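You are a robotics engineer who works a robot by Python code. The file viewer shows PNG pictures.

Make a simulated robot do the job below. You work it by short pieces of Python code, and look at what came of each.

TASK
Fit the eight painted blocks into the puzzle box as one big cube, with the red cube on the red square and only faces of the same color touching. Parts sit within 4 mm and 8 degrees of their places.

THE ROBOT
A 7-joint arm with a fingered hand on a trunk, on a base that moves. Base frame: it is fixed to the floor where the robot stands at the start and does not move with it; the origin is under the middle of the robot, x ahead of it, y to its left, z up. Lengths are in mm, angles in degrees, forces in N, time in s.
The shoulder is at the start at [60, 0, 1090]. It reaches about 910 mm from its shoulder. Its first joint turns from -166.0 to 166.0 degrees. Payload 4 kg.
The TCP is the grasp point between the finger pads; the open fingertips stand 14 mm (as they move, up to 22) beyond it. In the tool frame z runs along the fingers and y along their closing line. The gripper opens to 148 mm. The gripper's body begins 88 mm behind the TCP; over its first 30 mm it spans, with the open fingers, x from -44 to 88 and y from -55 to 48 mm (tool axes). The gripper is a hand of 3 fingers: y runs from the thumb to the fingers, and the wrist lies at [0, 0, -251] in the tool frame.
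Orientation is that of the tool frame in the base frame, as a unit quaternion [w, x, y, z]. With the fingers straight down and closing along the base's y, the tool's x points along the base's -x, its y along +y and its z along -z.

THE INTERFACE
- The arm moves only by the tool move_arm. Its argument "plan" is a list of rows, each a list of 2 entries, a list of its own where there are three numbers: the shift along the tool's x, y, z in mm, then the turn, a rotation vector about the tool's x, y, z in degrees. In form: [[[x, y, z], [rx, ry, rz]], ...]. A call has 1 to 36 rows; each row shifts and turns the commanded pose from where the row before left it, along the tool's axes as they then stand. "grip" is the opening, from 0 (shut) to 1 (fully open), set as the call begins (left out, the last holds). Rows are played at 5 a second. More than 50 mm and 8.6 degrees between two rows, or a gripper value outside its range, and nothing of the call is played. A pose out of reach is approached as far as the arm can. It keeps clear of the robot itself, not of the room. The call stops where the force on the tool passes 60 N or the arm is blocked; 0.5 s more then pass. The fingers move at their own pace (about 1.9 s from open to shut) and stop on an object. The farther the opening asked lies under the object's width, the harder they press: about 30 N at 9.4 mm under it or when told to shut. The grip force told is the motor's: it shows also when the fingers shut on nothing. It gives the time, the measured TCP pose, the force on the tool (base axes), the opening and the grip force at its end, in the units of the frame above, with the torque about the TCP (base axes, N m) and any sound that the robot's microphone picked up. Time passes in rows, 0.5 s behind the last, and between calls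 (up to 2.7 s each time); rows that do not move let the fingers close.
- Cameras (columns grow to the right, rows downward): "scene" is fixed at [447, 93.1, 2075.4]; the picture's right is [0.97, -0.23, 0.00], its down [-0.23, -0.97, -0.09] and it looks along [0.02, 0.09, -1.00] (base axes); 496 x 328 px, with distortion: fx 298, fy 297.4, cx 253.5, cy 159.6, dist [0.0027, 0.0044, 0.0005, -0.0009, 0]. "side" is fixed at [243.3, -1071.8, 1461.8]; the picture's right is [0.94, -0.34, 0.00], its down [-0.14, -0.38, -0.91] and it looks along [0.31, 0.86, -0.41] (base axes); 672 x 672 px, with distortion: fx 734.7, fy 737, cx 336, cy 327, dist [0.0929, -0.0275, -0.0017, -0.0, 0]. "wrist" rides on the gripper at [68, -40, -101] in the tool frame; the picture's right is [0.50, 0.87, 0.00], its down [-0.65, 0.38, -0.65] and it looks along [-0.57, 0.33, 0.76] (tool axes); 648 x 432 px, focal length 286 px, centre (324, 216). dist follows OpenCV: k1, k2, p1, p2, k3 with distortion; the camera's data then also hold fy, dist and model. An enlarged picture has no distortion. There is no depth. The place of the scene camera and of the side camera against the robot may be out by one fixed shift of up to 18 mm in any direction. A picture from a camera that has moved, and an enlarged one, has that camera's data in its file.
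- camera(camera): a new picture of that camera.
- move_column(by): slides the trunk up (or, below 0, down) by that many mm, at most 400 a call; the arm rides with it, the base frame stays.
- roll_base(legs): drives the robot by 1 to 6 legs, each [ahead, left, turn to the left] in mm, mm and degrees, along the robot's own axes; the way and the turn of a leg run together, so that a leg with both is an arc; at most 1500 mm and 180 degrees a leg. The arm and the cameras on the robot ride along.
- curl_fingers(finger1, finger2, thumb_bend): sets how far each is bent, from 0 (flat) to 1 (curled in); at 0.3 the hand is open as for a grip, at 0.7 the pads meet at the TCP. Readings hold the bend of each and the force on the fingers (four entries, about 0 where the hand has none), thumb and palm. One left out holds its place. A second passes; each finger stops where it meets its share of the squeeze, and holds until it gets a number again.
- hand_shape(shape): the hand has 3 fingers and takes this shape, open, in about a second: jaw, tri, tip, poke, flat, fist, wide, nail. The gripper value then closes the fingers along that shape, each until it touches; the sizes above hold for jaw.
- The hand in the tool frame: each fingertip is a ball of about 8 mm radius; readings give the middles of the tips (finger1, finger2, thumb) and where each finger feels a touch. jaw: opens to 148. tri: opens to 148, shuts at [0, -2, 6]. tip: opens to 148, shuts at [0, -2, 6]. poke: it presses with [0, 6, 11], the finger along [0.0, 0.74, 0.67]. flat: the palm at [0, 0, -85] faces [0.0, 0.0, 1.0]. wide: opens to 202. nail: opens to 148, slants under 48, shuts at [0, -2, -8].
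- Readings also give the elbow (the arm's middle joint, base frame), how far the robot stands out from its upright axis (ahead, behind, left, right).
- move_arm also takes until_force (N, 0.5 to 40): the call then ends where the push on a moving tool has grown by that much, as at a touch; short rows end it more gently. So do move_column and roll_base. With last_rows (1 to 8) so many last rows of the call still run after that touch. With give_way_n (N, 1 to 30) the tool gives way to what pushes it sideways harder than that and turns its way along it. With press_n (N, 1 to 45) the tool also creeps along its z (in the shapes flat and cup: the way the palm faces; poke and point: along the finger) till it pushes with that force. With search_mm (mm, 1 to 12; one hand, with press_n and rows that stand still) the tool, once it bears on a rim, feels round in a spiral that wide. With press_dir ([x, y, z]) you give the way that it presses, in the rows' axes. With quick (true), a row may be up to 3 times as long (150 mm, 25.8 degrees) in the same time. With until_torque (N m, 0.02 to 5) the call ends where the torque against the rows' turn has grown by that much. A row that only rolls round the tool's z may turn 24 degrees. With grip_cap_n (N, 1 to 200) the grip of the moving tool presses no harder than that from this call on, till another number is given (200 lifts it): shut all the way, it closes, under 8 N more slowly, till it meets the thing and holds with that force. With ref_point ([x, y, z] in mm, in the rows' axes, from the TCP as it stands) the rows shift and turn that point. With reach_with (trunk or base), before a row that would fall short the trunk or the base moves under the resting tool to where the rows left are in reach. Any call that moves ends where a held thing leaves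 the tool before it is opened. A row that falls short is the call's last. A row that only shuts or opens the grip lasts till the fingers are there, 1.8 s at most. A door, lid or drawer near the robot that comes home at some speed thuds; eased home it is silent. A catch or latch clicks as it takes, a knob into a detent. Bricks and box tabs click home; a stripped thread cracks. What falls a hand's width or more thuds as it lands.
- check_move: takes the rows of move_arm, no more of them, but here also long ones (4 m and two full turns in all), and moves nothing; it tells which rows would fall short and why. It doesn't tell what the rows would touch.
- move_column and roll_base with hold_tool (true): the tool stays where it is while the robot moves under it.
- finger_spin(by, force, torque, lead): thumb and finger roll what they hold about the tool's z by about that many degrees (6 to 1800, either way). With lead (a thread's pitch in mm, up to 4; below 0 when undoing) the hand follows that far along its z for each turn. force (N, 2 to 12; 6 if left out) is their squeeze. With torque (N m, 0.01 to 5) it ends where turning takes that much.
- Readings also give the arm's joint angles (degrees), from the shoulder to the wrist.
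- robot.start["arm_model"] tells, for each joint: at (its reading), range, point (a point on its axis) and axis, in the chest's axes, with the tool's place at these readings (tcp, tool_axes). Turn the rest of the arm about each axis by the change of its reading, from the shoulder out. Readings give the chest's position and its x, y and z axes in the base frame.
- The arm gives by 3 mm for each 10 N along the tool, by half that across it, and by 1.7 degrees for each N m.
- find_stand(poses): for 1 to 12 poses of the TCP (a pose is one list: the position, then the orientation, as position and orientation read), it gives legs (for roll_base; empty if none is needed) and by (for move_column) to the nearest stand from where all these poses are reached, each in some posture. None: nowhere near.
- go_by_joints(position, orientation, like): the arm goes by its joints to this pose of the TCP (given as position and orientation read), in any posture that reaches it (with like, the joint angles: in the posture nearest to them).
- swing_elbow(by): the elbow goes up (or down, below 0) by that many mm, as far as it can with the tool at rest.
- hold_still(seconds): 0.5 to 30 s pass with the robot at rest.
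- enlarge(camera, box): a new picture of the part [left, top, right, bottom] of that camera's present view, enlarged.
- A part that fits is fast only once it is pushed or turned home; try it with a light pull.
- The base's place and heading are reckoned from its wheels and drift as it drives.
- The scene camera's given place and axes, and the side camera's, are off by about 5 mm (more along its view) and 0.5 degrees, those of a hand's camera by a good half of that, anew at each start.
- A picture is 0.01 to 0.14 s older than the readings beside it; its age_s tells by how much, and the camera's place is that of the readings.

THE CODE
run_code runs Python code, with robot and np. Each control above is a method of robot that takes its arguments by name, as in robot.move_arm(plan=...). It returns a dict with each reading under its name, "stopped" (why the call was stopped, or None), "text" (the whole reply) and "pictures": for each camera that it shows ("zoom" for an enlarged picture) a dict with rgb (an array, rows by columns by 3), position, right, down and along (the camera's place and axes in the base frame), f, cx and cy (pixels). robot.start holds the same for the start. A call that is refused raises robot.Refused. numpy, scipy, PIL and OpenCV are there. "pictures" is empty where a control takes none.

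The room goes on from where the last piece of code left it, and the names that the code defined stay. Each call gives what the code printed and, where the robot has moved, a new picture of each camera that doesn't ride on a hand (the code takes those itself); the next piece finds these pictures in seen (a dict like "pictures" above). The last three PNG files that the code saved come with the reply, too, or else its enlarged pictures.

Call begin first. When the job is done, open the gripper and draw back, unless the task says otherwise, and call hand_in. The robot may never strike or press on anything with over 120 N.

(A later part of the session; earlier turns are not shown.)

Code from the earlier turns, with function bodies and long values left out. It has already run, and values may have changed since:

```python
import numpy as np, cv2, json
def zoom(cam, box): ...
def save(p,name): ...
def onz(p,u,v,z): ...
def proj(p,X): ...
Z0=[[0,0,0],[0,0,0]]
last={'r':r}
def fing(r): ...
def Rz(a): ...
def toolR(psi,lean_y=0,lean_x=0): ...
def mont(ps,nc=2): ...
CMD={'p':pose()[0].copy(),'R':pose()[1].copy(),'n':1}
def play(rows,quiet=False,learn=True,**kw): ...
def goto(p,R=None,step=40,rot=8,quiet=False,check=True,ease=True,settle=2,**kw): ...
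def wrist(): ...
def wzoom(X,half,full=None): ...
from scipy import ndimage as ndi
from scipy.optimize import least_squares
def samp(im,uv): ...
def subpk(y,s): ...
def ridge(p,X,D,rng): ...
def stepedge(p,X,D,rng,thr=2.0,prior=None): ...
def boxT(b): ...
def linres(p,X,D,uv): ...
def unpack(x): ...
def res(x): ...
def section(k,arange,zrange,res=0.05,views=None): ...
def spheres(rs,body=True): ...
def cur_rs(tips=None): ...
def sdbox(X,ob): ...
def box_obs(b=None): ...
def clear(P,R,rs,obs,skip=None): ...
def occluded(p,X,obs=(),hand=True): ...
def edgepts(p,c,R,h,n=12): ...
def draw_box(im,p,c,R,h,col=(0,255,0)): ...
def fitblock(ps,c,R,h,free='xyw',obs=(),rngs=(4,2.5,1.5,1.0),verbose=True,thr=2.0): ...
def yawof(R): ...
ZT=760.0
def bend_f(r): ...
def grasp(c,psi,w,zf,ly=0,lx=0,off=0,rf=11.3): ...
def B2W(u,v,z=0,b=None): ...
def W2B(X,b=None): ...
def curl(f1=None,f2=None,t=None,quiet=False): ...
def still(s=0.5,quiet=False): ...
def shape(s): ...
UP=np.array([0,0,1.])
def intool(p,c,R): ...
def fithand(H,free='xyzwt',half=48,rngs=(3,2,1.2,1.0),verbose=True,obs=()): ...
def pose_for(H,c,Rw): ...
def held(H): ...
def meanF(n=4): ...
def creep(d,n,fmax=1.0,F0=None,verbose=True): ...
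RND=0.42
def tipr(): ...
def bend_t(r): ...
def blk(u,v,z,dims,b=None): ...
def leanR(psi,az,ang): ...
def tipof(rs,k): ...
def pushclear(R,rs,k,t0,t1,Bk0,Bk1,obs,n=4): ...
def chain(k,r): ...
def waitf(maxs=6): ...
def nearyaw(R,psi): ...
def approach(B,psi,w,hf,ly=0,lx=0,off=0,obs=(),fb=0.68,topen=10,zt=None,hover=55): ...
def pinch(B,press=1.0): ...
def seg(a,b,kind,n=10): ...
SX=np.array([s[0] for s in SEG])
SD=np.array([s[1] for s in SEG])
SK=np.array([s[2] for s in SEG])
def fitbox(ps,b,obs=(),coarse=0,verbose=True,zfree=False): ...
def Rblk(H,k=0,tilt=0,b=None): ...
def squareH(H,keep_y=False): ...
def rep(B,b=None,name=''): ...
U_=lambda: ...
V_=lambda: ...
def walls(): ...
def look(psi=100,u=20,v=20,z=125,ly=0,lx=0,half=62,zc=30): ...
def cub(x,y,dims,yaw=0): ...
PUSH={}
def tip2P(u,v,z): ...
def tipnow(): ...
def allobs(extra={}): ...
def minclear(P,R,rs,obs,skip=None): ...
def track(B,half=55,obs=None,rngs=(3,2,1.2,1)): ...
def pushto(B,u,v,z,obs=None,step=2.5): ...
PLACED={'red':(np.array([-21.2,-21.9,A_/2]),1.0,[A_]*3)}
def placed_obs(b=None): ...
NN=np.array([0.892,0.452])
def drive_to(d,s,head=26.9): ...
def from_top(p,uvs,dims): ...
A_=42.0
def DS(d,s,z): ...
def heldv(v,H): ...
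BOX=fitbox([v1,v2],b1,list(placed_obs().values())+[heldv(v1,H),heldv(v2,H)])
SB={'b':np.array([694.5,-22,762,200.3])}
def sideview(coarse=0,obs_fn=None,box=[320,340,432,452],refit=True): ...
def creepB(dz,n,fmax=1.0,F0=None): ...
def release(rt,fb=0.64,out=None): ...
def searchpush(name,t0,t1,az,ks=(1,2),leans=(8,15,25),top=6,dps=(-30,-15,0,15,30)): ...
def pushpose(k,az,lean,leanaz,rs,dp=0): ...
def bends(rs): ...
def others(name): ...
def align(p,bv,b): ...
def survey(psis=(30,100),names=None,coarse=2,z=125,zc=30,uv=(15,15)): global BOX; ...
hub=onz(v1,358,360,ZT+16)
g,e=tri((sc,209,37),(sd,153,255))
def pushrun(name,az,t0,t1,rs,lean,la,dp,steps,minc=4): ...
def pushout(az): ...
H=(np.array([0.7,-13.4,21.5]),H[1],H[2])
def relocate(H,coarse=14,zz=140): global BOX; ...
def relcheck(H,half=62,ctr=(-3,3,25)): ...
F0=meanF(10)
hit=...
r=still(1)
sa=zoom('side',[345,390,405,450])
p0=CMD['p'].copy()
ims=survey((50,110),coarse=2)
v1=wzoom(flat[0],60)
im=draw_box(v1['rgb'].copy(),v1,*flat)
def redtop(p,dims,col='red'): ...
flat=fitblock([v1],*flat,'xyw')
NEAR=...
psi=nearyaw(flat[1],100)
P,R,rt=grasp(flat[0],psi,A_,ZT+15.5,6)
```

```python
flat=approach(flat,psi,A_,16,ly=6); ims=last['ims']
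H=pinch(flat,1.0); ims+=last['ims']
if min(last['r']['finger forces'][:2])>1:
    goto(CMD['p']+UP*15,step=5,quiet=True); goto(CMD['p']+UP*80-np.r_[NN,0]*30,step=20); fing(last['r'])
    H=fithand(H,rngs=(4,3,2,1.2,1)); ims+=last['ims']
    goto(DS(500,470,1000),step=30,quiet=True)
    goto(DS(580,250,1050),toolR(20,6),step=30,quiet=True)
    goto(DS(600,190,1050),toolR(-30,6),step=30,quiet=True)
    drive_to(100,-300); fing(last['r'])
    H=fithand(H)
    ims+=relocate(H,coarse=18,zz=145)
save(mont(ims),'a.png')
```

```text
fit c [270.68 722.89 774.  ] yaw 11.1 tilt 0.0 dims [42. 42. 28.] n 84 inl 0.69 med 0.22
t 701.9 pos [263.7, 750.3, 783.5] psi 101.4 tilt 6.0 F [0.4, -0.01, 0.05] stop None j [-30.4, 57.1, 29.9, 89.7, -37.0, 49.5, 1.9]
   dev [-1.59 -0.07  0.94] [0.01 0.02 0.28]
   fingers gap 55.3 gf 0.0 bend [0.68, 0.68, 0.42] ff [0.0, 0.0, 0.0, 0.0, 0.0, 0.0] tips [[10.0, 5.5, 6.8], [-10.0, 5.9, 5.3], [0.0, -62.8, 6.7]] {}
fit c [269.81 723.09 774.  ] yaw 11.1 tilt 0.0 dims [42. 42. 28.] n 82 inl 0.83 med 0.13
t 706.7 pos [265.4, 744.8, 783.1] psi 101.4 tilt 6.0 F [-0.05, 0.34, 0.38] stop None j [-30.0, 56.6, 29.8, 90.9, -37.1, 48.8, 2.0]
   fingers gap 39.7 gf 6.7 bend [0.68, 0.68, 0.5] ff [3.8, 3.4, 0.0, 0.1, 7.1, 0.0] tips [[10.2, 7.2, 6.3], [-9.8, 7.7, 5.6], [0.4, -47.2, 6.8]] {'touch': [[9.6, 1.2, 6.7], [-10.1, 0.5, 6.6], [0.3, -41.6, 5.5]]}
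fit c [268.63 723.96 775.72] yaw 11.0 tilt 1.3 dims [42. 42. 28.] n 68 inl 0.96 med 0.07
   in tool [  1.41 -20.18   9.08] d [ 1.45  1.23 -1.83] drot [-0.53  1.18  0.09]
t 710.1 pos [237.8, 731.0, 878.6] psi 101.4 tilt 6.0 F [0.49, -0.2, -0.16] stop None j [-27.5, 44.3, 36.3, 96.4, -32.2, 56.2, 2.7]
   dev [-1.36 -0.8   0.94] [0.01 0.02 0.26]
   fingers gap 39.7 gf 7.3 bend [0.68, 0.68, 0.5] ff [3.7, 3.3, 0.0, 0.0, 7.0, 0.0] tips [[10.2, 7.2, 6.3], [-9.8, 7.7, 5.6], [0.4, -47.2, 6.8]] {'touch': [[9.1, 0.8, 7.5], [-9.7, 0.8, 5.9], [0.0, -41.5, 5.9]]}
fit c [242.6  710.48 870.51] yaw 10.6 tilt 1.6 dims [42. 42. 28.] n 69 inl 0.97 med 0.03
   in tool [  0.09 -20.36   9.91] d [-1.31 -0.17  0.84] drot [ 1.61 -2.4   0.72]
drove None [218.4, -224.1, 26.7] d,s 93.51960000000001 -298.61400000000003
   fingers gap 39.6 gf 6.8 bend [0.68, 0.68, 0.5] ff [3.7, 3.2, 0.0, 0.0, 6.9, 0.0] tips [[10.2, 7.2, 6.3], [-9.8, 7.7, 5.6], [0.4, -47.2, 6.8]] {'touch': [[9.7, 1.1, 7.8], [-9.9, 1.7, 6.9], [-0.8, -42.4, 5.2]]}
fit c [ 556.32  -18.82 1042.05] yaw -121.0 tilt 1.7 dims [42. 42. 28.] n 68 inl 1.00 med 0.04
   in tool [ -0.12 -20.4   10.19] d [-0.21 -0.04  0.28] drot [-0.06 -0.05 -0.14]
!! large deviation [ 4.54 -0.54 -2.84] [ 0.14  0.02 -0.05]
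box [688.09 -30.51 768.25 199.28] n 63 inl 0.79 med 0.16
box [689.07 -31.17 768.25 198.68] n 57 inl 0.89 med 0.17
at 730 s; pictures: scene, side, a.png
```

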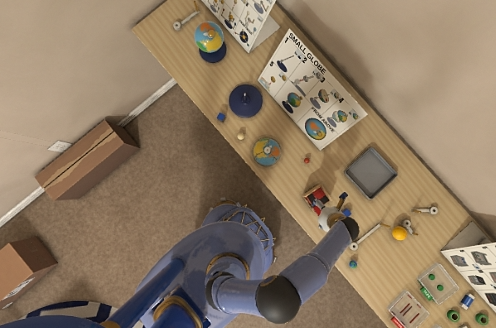

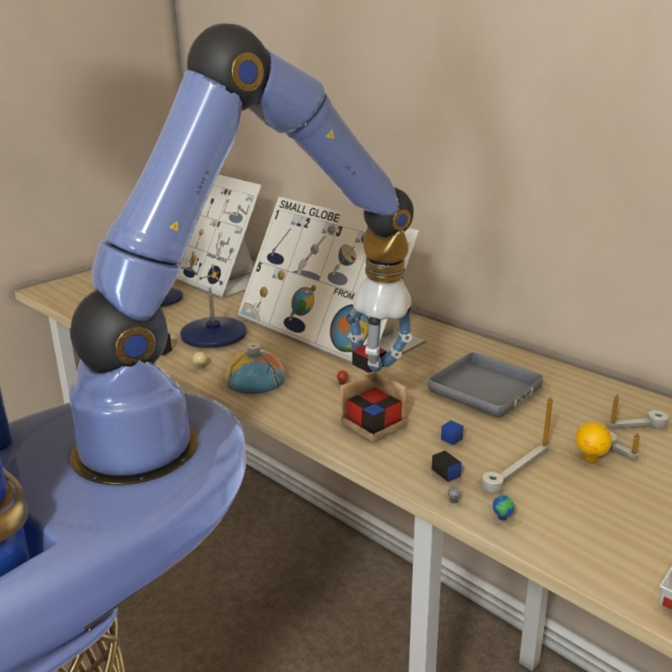

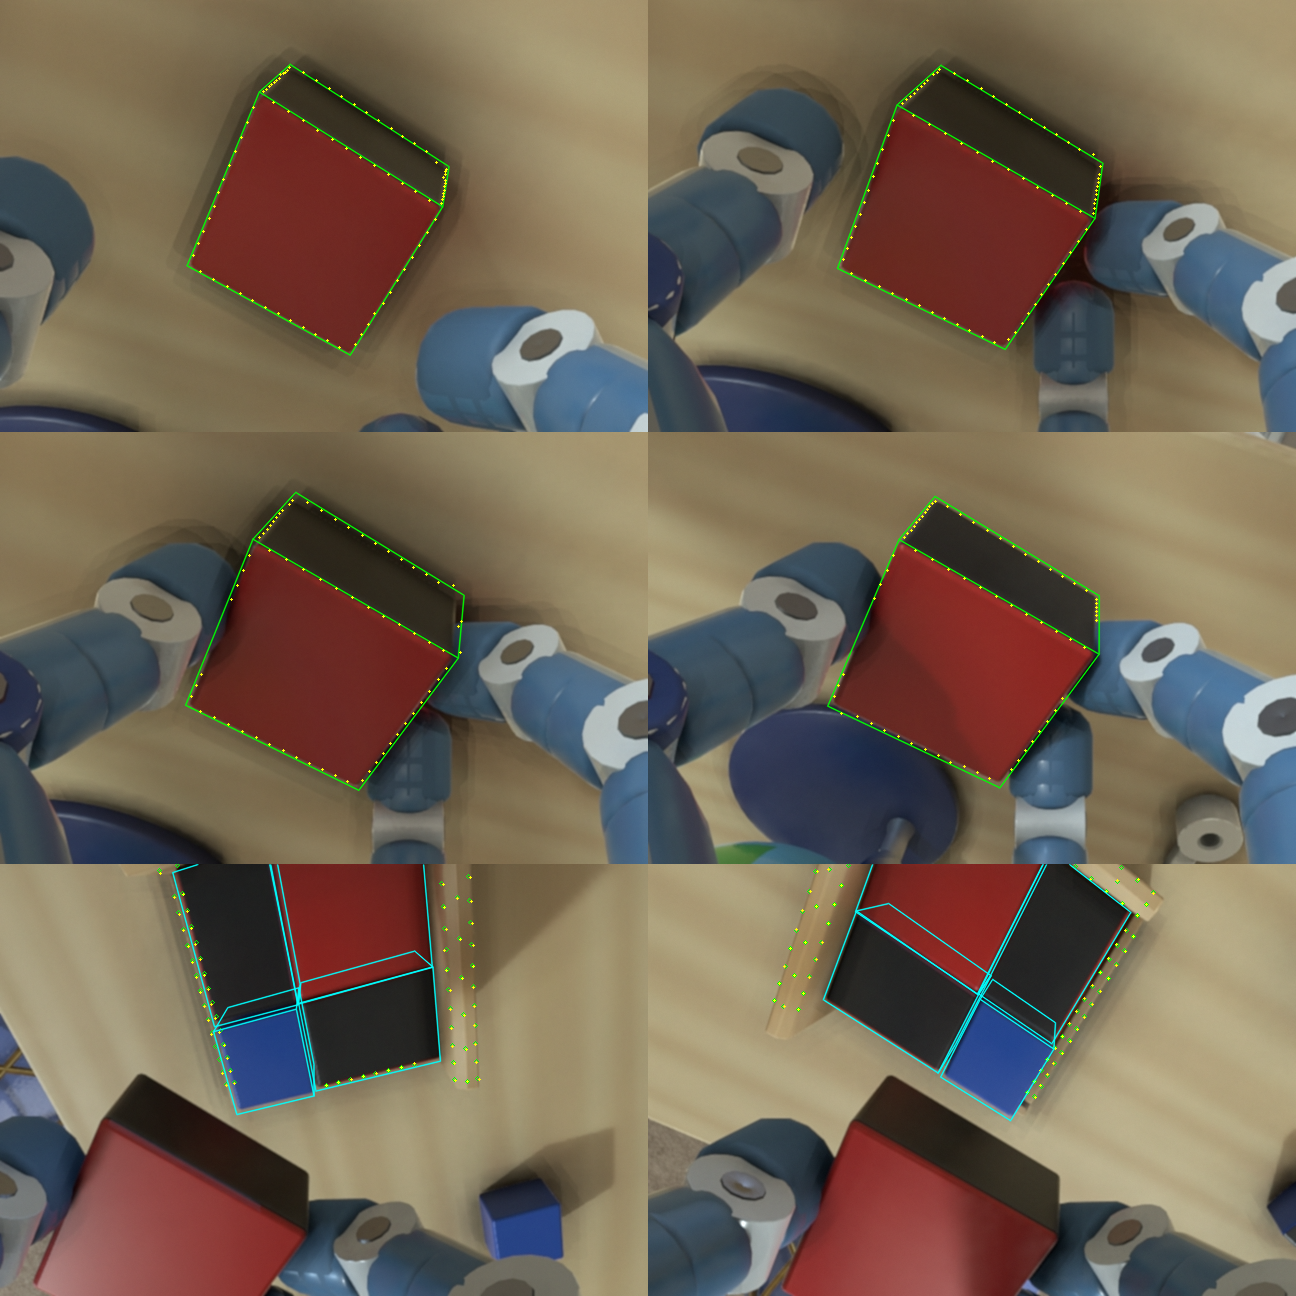

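```python
def fitall(p,b,extra=(),coarse=0,verbose=True,names=None):
    """box pose from its own edges and those of the placed blocks"""
    b=np.array(b,float)
    def model(b):
        o,Rb=boxT(b); po=placed_obs(b); wl=[x for n,x in box_obs(b).items() if n!='floor']
        X=o+SX@Rb.T; m=~occluded(p,X,list(po.values())+list(extra)); m&=~(occluded(p,X,wl[:2],False)&(SX[:,2]<60))
        L=[SX[m]];D=[SD[m]];K=[SK[m]]
        for n,(c,R,h) in po.items():
            if names and n not in names: continue
            U,Dd,sil=edgepts(p,c,R,h,8); Xw=c+(U*(h-RND))@R.T
            m=~occluded(p,Xw,wl+[x for k,x in po.items() if k!=n]+list(extra))
            for k,x in po.items():
                if k!=n: m&=sdbox(Xw,x)>2.5
            L.append((Xw[m]-o)@Rb);D.append(Dd[m]@R.T@Rb);K.append(np.zeros(m.sum(),int))
        return np.vstack(L),np.vstack(D),np.concatenate(K)
    ppm=p['f']/((b[:3]+UP*40-p['position'])@p['along'])
    if coarse:
        im=p['rgb'].astype(np.float32); sg=max(1,0.4*ppm)
        gx=ndi.gaussian_filter(im,(sg,sg,0),order=(0,1,0))*sg;gy=ndi.gaussian_filter(im,(sg,sg,0),order=(1,0,0))*sg
        L,D,K=model(b); L=L[K==0];D=D[K==0]; best=(-1,None)
        g_=np.arange(-coarse,coarse+.01,0.6); DX,DY=[a.ravel() for a in np.meshgrid(g_,g_)]
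        for dw in np.arange(-min(3,coarse*0.4),min(3,coarse*0.4)+.01,0.6):
            Rb=Rz(b[3]+dw); X=b[:3]+L@Rb.T; t=proj(p,X+D@Rb.T)-proj(p,X); t/=np.linalg.norm(t,axis=1)[:,None]
            uv=proj(p,(X[None]+np.stack([DX,DY,0*DX],1)[:,None]).reshape(-1,3)).reshape(len(DX),-1,2)
            ins=(uv[...,0]>0)&(uv[...,0]<gx.shape[1])&(uv[...,1]>0)&(uv[...,1]<gx.shape[0])
            e=np.linalg.norm(samp(gx,uv)*-t[None,:,1:2]+samp(gy,uv)*t[None,:,0:1],axis=2); s_=(np.minimum(e,10)*ins).sum(1); i=np.argmax(s_)
            if s_[i]>best[0]: best=(s_[i],b+[DX[i],DY[i],0,dw])
        b=best[1]
    for rg in (1.5,1.0,0.8):
        L,D,K=model(b); o,Rb=boxT(b); X=o+L@Rb.T
        u1,n,ok1=ridge(p,X,D@Rb.T,max(3,2*rg*ppm)); u0,n,ok0=stepedge(p,X,D@Rb.T,max(2.5,rg*ppm),thr=1.5)
        uv=np.where(K[:,None]==1,u1,u0); ok=np.where(K==1,ok1,ok0)
        def f(x):
            o,Rb=boxT(b+[x[0],x[1],0,x[2]]); return np.r_[linres(p,o+L[ok]@Rb.T,D[ok]@Rb.T,uv[ok])/ppm,x*0.01]
        S=least_squares(f,np.zeros(3),loss='cauchy',f_scale=0.25); b=b+[S.x[0],S.x[1],0,S.x[2]]
    e=S.fun[:-3]; im=p['rgb'].copy(); o,Rb=boxT(b)
    for a in proj(p,o+L@Rb.T): cv2.circle(im,(int(a[0]),int(a[1])),2,(0,255,0),1)
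    for a in uv[ok]: cv2.circle(im,(int(a[0]),int(a[1])),1,(255,255,0),-1)
    last['ims']=[im]
    if verbose: print('box',b,'n',len(e),'inl %.2f med %.2f'%(np.mean(abs(e)<0.4),np.median(abs(e))))
    return b
def relocate(H,coarse=16,zz=140):
    global BOX
    P,R=pose_for(H,B2W(0,10,zz),Rblk(H,90,0))
    goto(P,Rz(35)@R,quiet=True); still(0.5,True); v1=wzoom(B2W(-7,-7,35),70)
    b1=fitall(v1,BOX,[heldv(v1,H)],coarse=coarse); BOX=b1; ims=last['ims']
    P,R=pose_for(H,B2W(5,8,zz-10),Rblk(H,90,0))
    goto(P,R,quiet=True); v2=wzoom(B2W(-7,-7,35),70)
    b2=fitall(v2,BOX,[heldv(v2,H)],coarse=2); ims+=last['ims']
    BOX=(b1+b2)/2
    return ims
def relcheck(H,half=62,ctr=(-3,3,45)):
    v=wzoom(B2W(*ctr),half); Hh=heldv(v,H)
    b1=fitall(v,BOX,[Hh]); i1=draw_box(last['ims'][0],v,*Hh)
    rep(held(H),name='cmd '); rep(Hh,b1,name='wrist H')
    s=sideview(refit=False); Bs=fitblock([s],*held(H),'xyw',obs=walls()+list(placed_obs().values()),verbose=False,thr=1.0); rep(Bs,name='side')
    last['v']=v; last['s']=s
    return [i1,last['ims'][0]]
for k in range(4): play([[[0,0,-2 if k%2==0 else 2],[0,0,0]],Z0,Z0],quiet=True); print(*last['e'])
ims=relocate(H,coarse=3,zz=140)
SB['b']=fitall(zoom('side',[320,340,432,452]),SB['b'],coarse=1.2); ims+=last['ims']
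ob={**box_obs(),**placed_obs()}
for u,v in ((-19,4),(-17,4),(-17,5),(-18,6)):
    P,R=pose_for(H,B2W(u,v,56),Rblk(H,90,0)); print(u,v,minclear(P,R,cur_rs(),ob),minclear(P,R,[18,18,51],ob))
save(mont(ims),'a.png')
```

```text
[-0.1   0.19 -1.29] [0.11 0.02 0.12]
[ 0.33 -0.62 -0.91] [0.09 0.01 0.1 ]
[ 0.57  0.24 -0.89] [0.08 0.01 0.09]
[ 1.22 -0.27 -1.  ] [0.07 0.01 0.08]
box [689.76 -31.02 768.25 198.79] n 87 inl 0.80 med 0.23
box [689.62 -30.34 768.25 198.91] n 108 inl 0.92 med 0.12
box [692.66 -22.02 762.   200.83] n 207 inl 0.80 med 0.28
-19 4 [(-1.5, 'wallR', 2), (6.2, 'slabV', 13), (6.6, 'wallL', 22), (8.0, 'barUp', 13)] [(-2.0, 'wallR', 3), (3.9, 'wallL', 22), (6.7, 'barUp', 13), (6.8, 'slabV', 13)]
-17 4 [(-0.3, 'wallR', 2), (6.2, 'slabV', 13), (6.6, 'wallL', 22), (7.2, 'barUp', 13)] [(-0.8, 'wallR', 2), (3.9, 'wallL', 22), (6.4, 'barUp', 13), (6.8, 'slabV', 13)]
-17 5 [(0.6, 'wallR', 2), (6.5, 'slabV', 13), (7.4, 'barUp', 13), (7.5, 'wallL', 22)] [(0.0, 'wallR', 3), (4.9, 'wallL', 22), (6.7, 'barUp', 13), (7.3, 'slabV', 13)]
-18 6 [(0.8, 'wallR', 2), (6.8, 'slabV', 13), (8.0, 'barUp', 13), (8.5, 'wallL', 22)] [(0.3, 'wallR', 3), (5.8, 'wallL', 22), (7.3, 'barUp', 13), (7.8, 'slabV', 13)]
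at 737 s; pictures: scene, side, a.png
```

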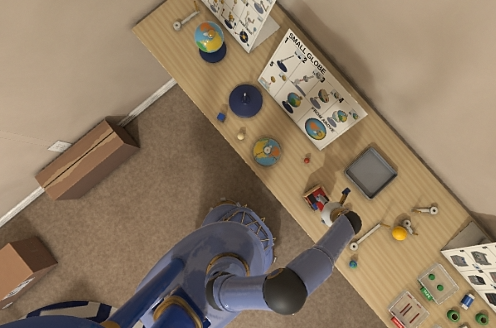

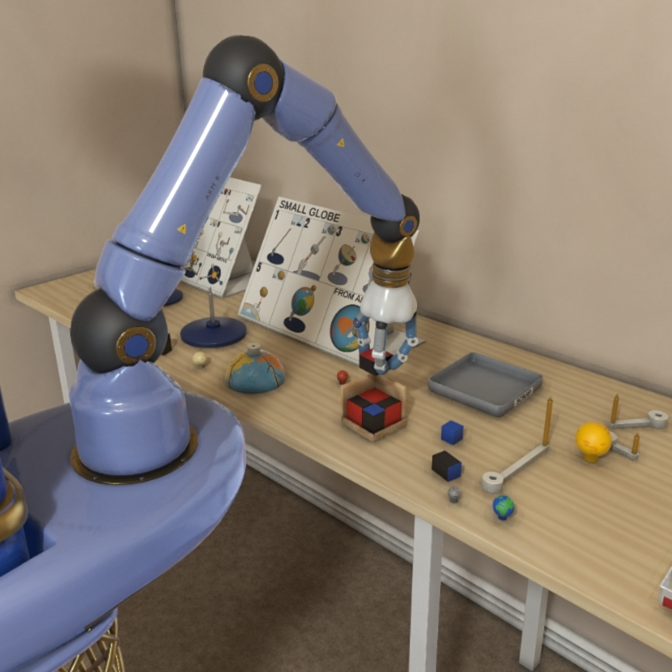

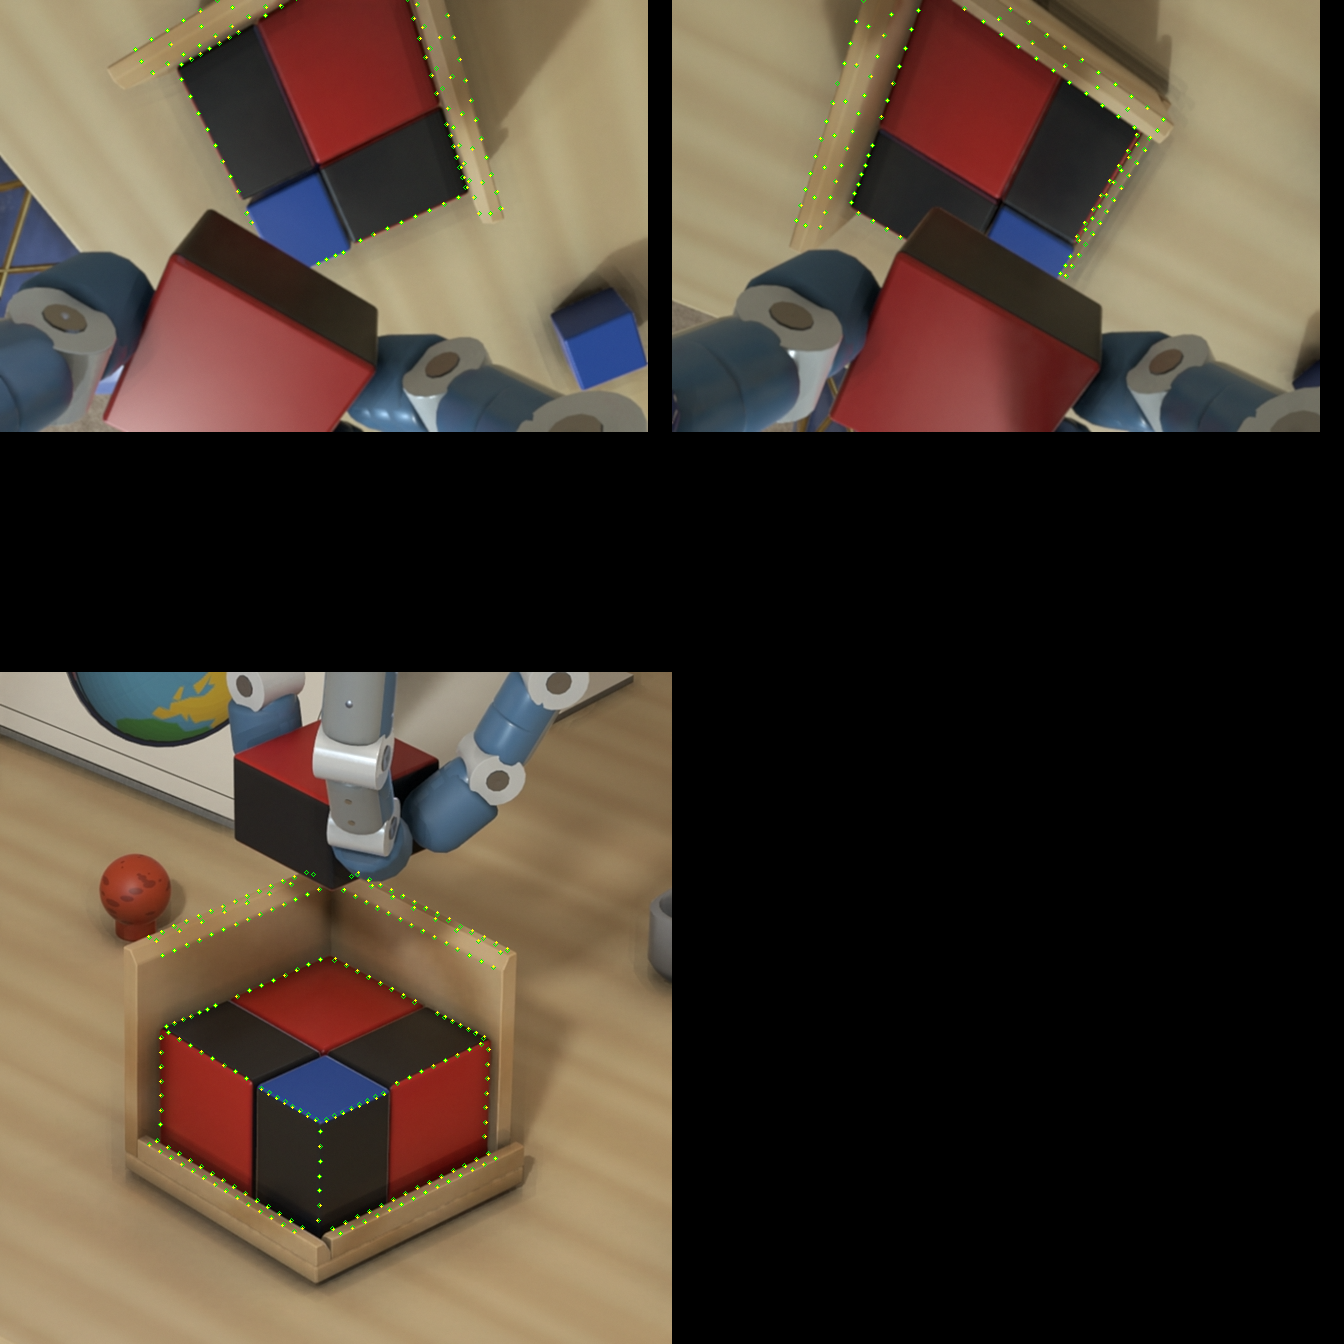

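```python
P,R=pose_for(H,B2W(-17.5,8,56),Rblk(H,90,0)); print(minclear(P,R,cur_rs(),ob),minclear(P,R,[18,18,51],ob))
goto(P+UP*45+U_()*4+V_()*4,R,quiet=True)
goto(P+UP*6+U_()*0.5+V_()*0.5,R,step=8)
ims=relcheck(H)
F0=meanF(10); hit=creepB(2,2,1.0,F0)
if not hit: hit=creepB(1,5,1.0,F0)
bot=W2B(held(H)[0])[2]-14
if hit and bot<44:
    release(50)
    p0=CMD['p'].copy()
    goto(p0+UP*16+U_()*1+V_()*0,step=4,quiet=True); print(last['r']['mean force'],last['r']['finger forces'])
    goto(p0+UP*75+U_()*8+V_()*8,step=20,quiet=True)
    shape('jaw')
    PLACED['flat']=(np.array([-17,7.5,56]),0,[42,42,28])
    def survey(psis=(30,100),names=None,coarse=2,z=140,zc=45,uv=(15,15),ref=None):
        global BOX
        V=[look(p,*uv,z=z,zc=zc) for p in psis]; bs=[];ims=[]
        for v in V: bs.append(fitall(v,BOX,coarse=coarse,names=ref)); ims+=last['ims']
        BOX=np.mean(bs,0); V=[align(v,b,BOX) for v,b in zip(V,bs)]
        for n in (names or PLACED):
            B=fitblock(V,*placed_obs()[n],'xyw',obs=walls()+others(n),rngs=(2.5,1.5,1,0.8),verbose=False); rep(B,name=n)
            PLACED[n]=(W2B(B[0]),(yawof(B[1])-BOX[3]+180)%360-180,PLACED[n][2])
            for im,v in zip(ims,V): draw_box(im,v,*B,col=(0,255,255))
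        last['V']=V
        return ims
    LOW=['red','slabV','slabU','barUp']
    ims+=survey((20,80),names=['flat'],ref=LOW)
save(mont(ims),'a.png')
```

```text
[(2.7, 'wallR', 2), (7.7, 'slabV', 13), (8.5, 'barUp', 13), (10.4, 'wallL', 22)] [(2.2, 'wallR', 3), (7.7, 'wallL', 22), (8.2, 'barUp', 13), (8.9, 'slabV', 13)]
t 740.2 pos [715.6, -53.5, 839.0] psi -70.5 tilt 5.0 F [0.14, 0.7, -0.57] stop None j [11.7, 39.1, 0.7, 105.0, 7.9, 35.1, 79.4]
   dev [ 0.09 -0.25  0.36] [-0.19 -0.13 -0.03]
box [689.56 -30.26 768.25 199.32] n 53 inl 0.98 med 0.15
cmd  in box: c [-17.     8.52  62.02] turn [ 0.02  0.   -0.  ] u [-38.   4.] v [-12.48  29.53] z [48.01 76.03]
wrist H in box: c [-16.85   9.4   62.26] turn [ 0.17  0.03 -0.43] u [-38.01   4.32] v [-11.8  30.6] z [48.19 76.33]
side in box: c [-14.66  10.89  62.02] turn [0.02 0.   0.14] u [-35.71   6.39] v [-10.17  31.94] z [48.01 76.03]
   bottom 46.0 dF(u,v,z) [ 0.1  -0.05 -0.03] [3.7, 3.2] 6.9
   bottom 44.0 dF(u,v,z) [-0.28  0.13 -0.12] [3.7, 3.3] 6.9
   bottom 43.0 dF(u,v,z) [0.1  0.25 0.05] [3.8, 3.3] 6.9
   bottom 42.0 dF(u,v,z) [0.02 0.16 0.86] [3.6, 3.6] 7.0
   bottom 41.0 dF(u,v,z) [-0.14  0.12  0.66] [3.6, 3.4] 7.0
   bottom 40.0 dF(u,v,z) [0.18 0.36 3.39] [3.8, 3.4] 7.0
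t 754.1 pos [714.9, -52.8, 830.3] psi -70.6 tilt 5.0 F [-0.21, 0.13, 0.1] stop None j [11.7, 40.1, 0.7, 104.8, 8.0, 34.3, 79.2]
   fingers gap 47.8 gf 0.0 bend [0.64, 0.64, 0.47] ff [0.0, 0.0, 0.0, 0.0, 0.0, 0.1] tips [[17.2, 9.2, 6.0], [-17.1, 8.6, 5.7], [-0.4, -51.1, 5.9]] {}
[0.32, 0.34, -0.05] [0.1, 0.0, 0.0, 0.0, 0.0, 0.0]
box [689.7  -30.57 768.25 199.07] n 147 inl 0.93 med 0.16
box [689.61 -30.57 768.25 199.07] n 189 inl 0.87 med 0.16
flat in box: c [-16.57   7.32  56.  ] turn [0.   0.   0.63] u [-37.8    4.66] v [-13.91  28.55] z [42. 70.]
at 766 s; pictures: scene, side, a.png
```

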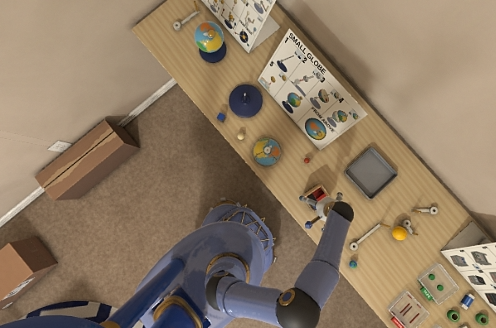

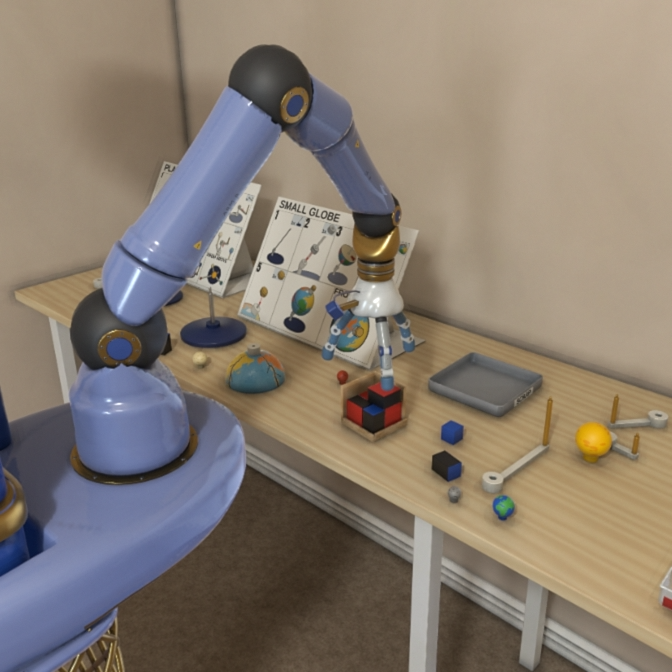

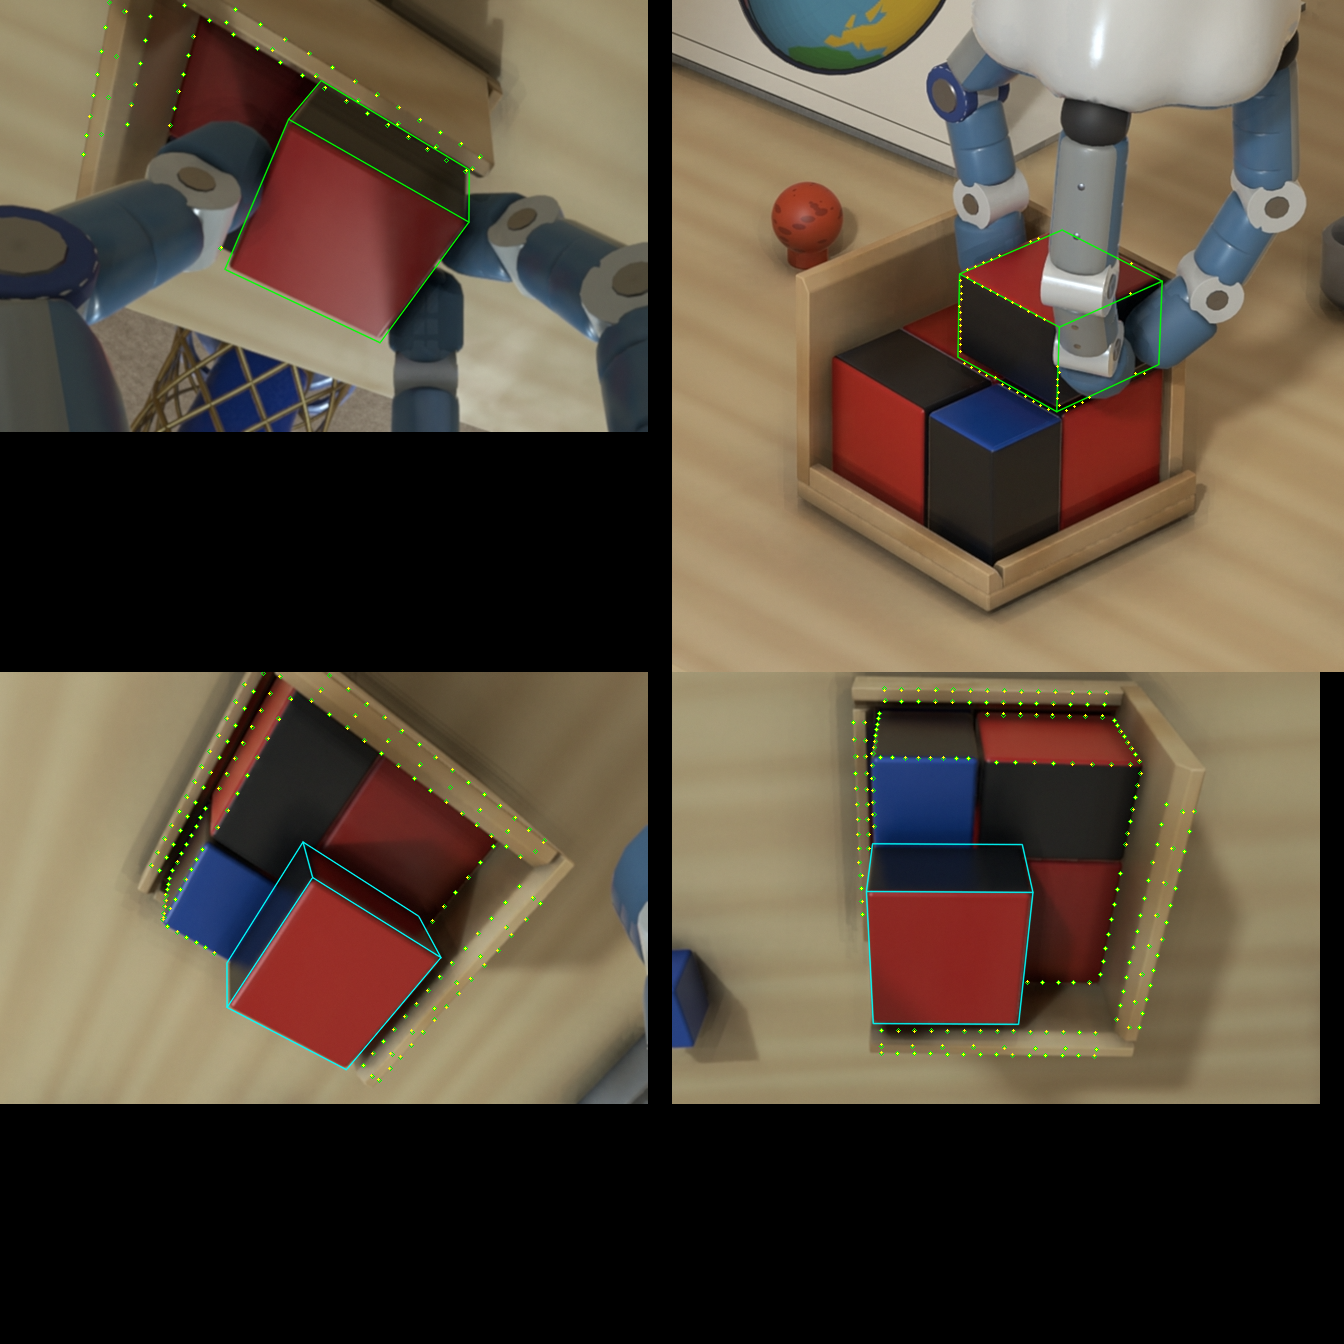

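```python
B=pushrun('flat',90,(-12.5,42,56),(-19.4,6,56),[82,11.3,82],12,66,0,[29,21,14,9,6.8])
save(mont(last['ims']+[zoom('side',[320,340,432,452])]),'a.png')
```

```text
[(46.8, 'wallR', 13), (26.9, 'wallR', 13), (21.2, 'slabV', 12), (11.1, 'slabV', 12), (10.3, 'slabV', 12)]
t 779.2 pos [710.2, -54.8, 831.1] psi -11.0 tilt 11.9 F [-0.13, -0.3, 0.41] stop None j [27.5, 39.8, 15.9, 109.0, 2.6, 29.0, 19.6]
   dev [-1.17  2.17 -1.17] [-0.07 -0.01 -0.17]
 in box: c [-17.08   7.31  56.  ] turn [0.   0.   0.37] u [-38.22   4.05] v [-13.83  28.44] z [42. 70.]
tip [-14.99  29.    56.  ] F(u,v,z) [ 0.06 -0.05  0.04] [0.0, 0.1, 0.1, 0.0, 0.1, 0.0] [2.8, 28.9, 21.1]
 in box: c [-17.47  -0.2   56.  ] turn [0.   0.   1.43] u [-38.99   4.05] v [-21.72  21.32] z [42. 70.]
tip [-16.52  21.    56.  ] F(u,v,z) [-0.24  0.22 -0.08] [0.0, 0.1, 0.0, 0.1, 0.0, 0.0] [2.9, 28.8, 22.1]
 in box: c [-17.45  -8.61  56.  ] turn [0.   0.   4.03] u [-39.88   4.97] v [-31.04  13.81] z [42. 70.]
tip [-17.87  14.    56.  ] F(u,v,z) [ 0.   -0.02  0.07] [0.0, 0.1, 0.0, 0.1, 0.1, 0.1] [2.9, 28.6, 22.8]
 in box: c [-17.42 -14.95  56.  ] turn [0.  0.  5.4] u [-40.3    5.47] v [-37.84   7.93] z [42. 70.]
tip [-18.82   9.    56.  ] F(u,v,z) [-0.15 -0.06 -0.03] [0.1, 0.1, 0.1, 0.1, 0.0, 0.0] [2.9, 28.6, 23.4]
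 in box: c [-16.88 -19.68  56.  ] turn [0.   0.   7.35] u [-40.39   6.64] v [-43.2    3.83] z [42. 70.]
tip [-19.25   6.8   56.  ] F(u,v,z) [-0.12  0.73  0.26] [0.1, 0.6, 0.0, 0.0, 0.0, 0.0] [3.0, 28.6, 23.7]
 in box: c [-15.44 -21.58  56.  ] turn [0.  0.  3.7] u [-37.75   6.87] v [-43.89   0.74] z [42. 70.]
at 791 s; pictures: scene, side, a.png
```

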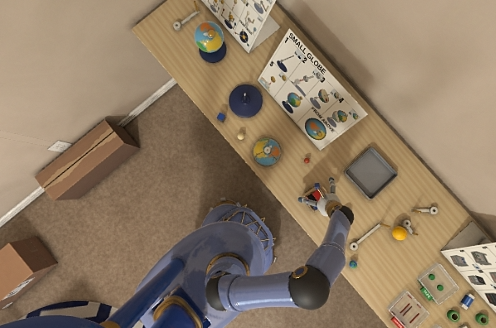

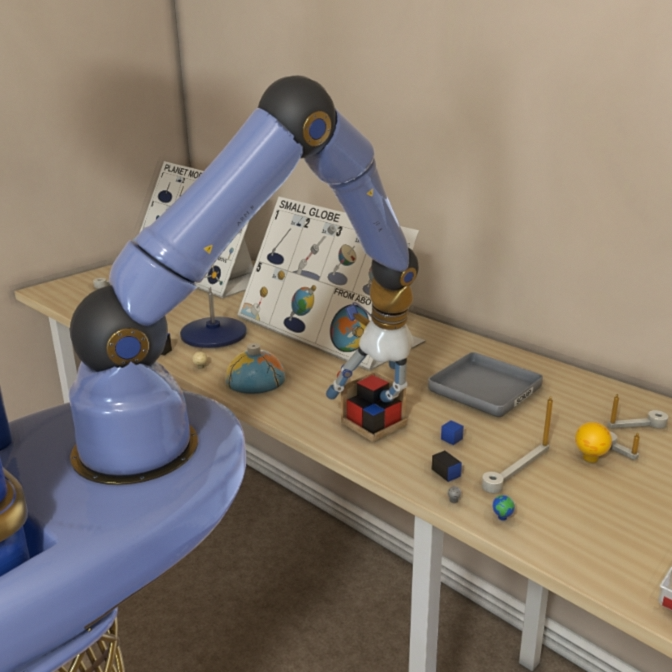

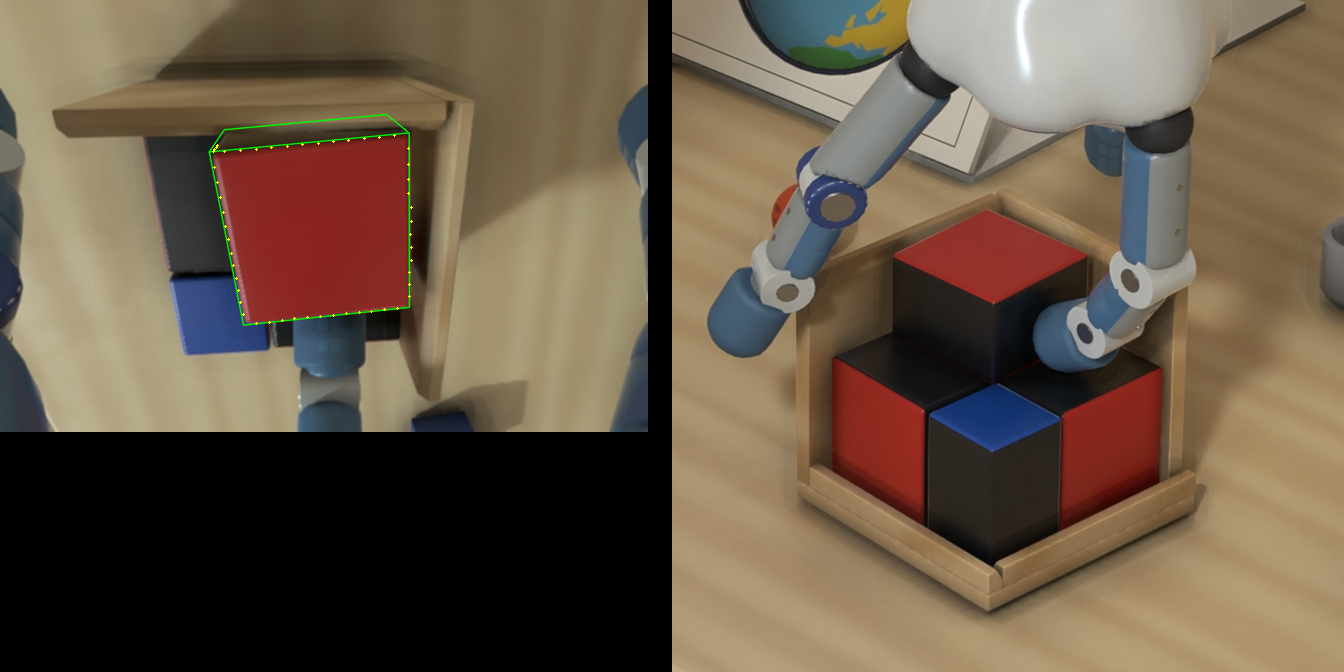

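```python
B=pushto(B,-19.25,5.6,56,obs=others('flat'))
PLACED['flat']=(W2B(B[0]),(yawof(B[1])-BOX[3]+180)%360-180,[42,42,28])
t=tipnow(); R=PUSH['R']
goto(tip2P(*(t+[0,7,2])),R,step=3,quiet=True); goto(tip2P(*(t+[2,14,35])),R,step=12,quiet=True); goto(tip2P(0,20,135),R,step=25,quiet=True)
ims=survey((20,),names=['flat'],ref=LOW)
B=pushrun('flat',0,(20,-19,56),(5.5,-20.5,56),[82,11.3,82],10,30,0,[10,7.5,6])
save(mont(ims+last['ims']+[zoom('side',[320,340,432,452])]),'a.png')
```

```text
tip [-19.25   5.6   56.  ] F(u,v,z) [-0.23  0.3  -0.32] [0.0, 0.3, 0.0, 0.0, 0.0, 0.0] [3.0, 28.6, 23.8]
 in box: c [-15.38 -22.83  56.  ] turn [0.   0.   0.06] u [-36.41   5.64] v [-43.85  -1.8 ] z [42. 70.]
box [689.55 -30.42 768.25 199.06] n 144 inl 0.95 med 0.17
flat in box: c [-15.   -22.92  56.  ] turn [ 0.    0.   -0.13] u [-36.05   6.05] v [-43.97  -1.88] z [42. 70.]
[(42.0, 'wallL', 13), (19.1, 'wallL', 13), (10.6, 'slabU', 12), (10.6, 'slabU', 12), (10.6, 'slabU', 12)]
t 809.2 pos [674.9, -16.0, 831.2] psi -100.6 tilt 9.9 F [0.42, 0.08, -0.34] stop None j [2.6, 34.1, -2.5, 118.6, 17.7, 19.1, 106.4]
   dev [ 0.56  0.2  -0.66] [-0.24 -0.14 -0.02]
 in box: c [-16.97 -21.91  56.  ] turn [0.   0.   0.02] u [-37.98   4.04] v [-42.91  -0.9 ] z [42. 70.]
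tip [ 10.   -20.03  56.  ] F(u,v,z) [0.13 0.13 0.  ] [0.0, 0.1, 0.1, 0.0, 0.0, 0.0] [17.6, 20.3, 106.8]
 in box: c [-18.14 -22.22  56.  ] turn [ 0.    0.   -0.64] u [-39.38   3.09] v [-43.45  -0.98] z [42. 70.]
tip [  7.5  -20.29  56.  ] F(u,v,z) [ 0.21 -0.02 -0.15] [0.0, 0.2, 0.1, 0.0, 0.0, 0.0] [17.6, 20.4, 106.7]
 in box: c [-20.05 -22.07  56.  ] turn [0.   0.   0.44] u [-41.21   1.11] v [-43.23  -0.91] z [42. 70.]
tip [  6.   -20.45  56.  ] F(u,v,z) [ 0.13  0.17 -0.19] [0.1, 0.2, 0.0, 0.0, 0.0, 0.1] [17.6, 20.7, 106.8]
 in box: c [-21.72 -22.04  56.  ] turn [0.   0.   0.36] u [-42.85  -0.59] v [-43.17  -0.91] z [42. 70.]
at 815 s; pictures: scene, side, a.png
```

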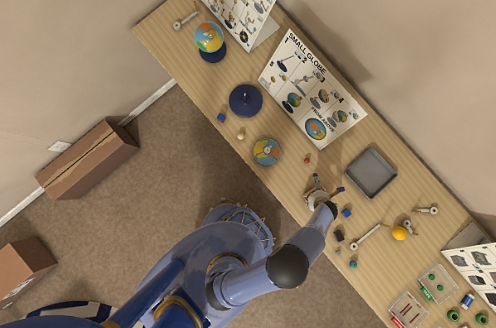

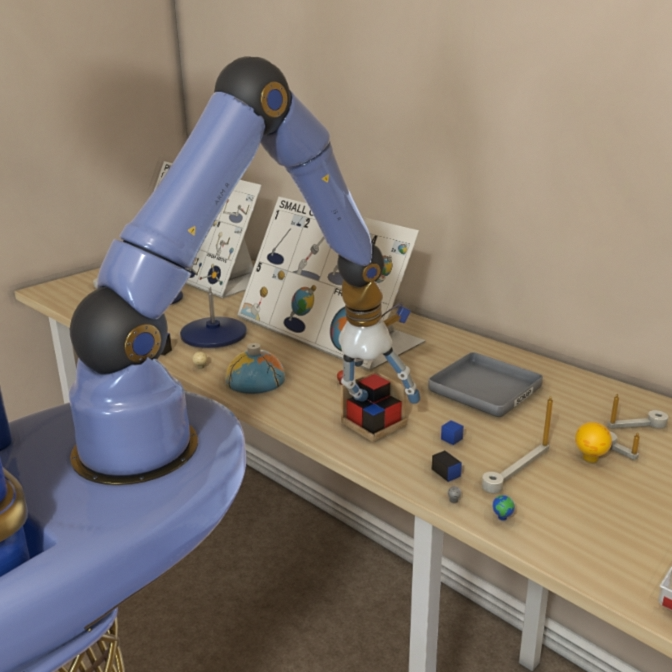

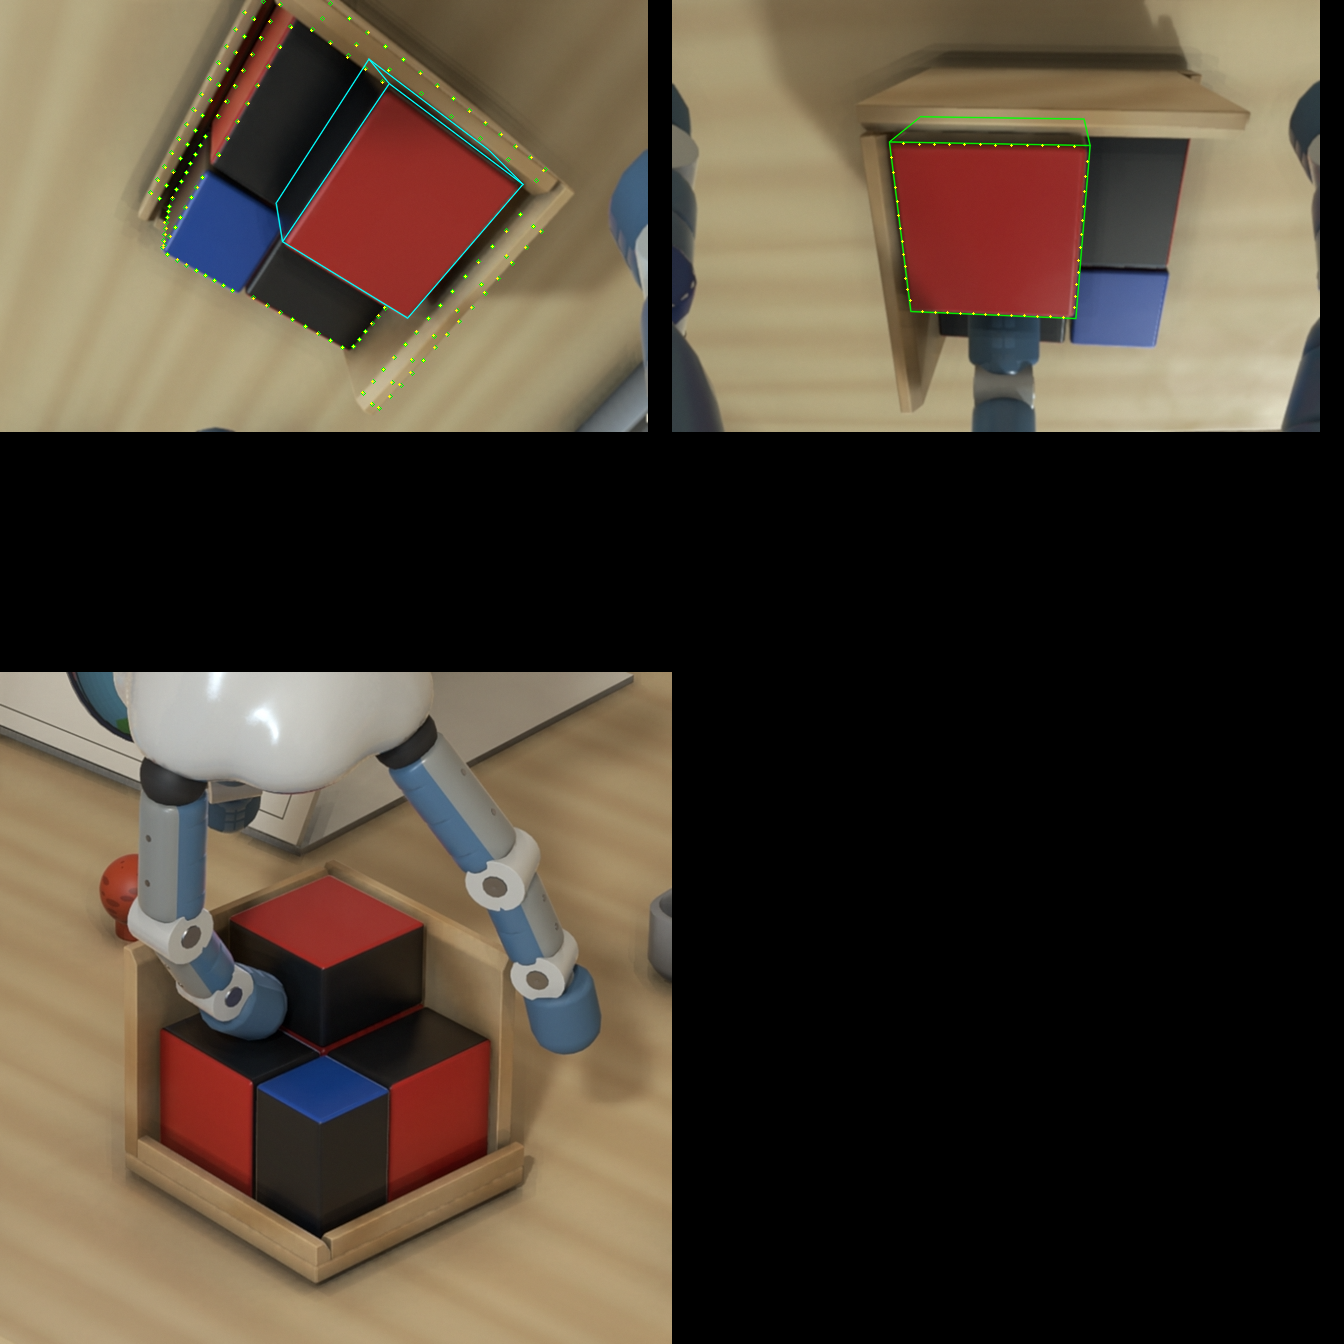

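```python
PLACED['flat']=(np.array([-21.8,-22.1,56]),0,[42,42,28])
t=tipnow(); R=PUSH['R']
goto(tip2P(*(t+[7,0,2])),R,step=3,quiet=True); goto(tip2P(*(t+[14,2,35])),R,step=12,quiet=True); goto(tip2P(20,0,140),R,step=25,quiet=True); shape('jaw')
ims=survey((0,60),names=['flat'],ref=LOW)
goto([750,-175,890],toolR(20),quiet=True); f=wrist(); v1=wzoom(np.array([755,-180,775]),110,f)
save(mont(ims+[f,v1]),'a.png')
```

```text
box [689.71 -30.39 768.25 199.07] n 133 inl 0.80 med 0.22
box [689.49 -30.46 768.25 198.96] n 157 inl 0.82 med 0.14
flat in box: c [-20.07 -21.99  56.  ] turn [0.   0.   0.87] u [-41.38   1.25] v [-43.3   -0.67] z [42. 70.]
at 830 s; pictures: scene, side, a.png
```

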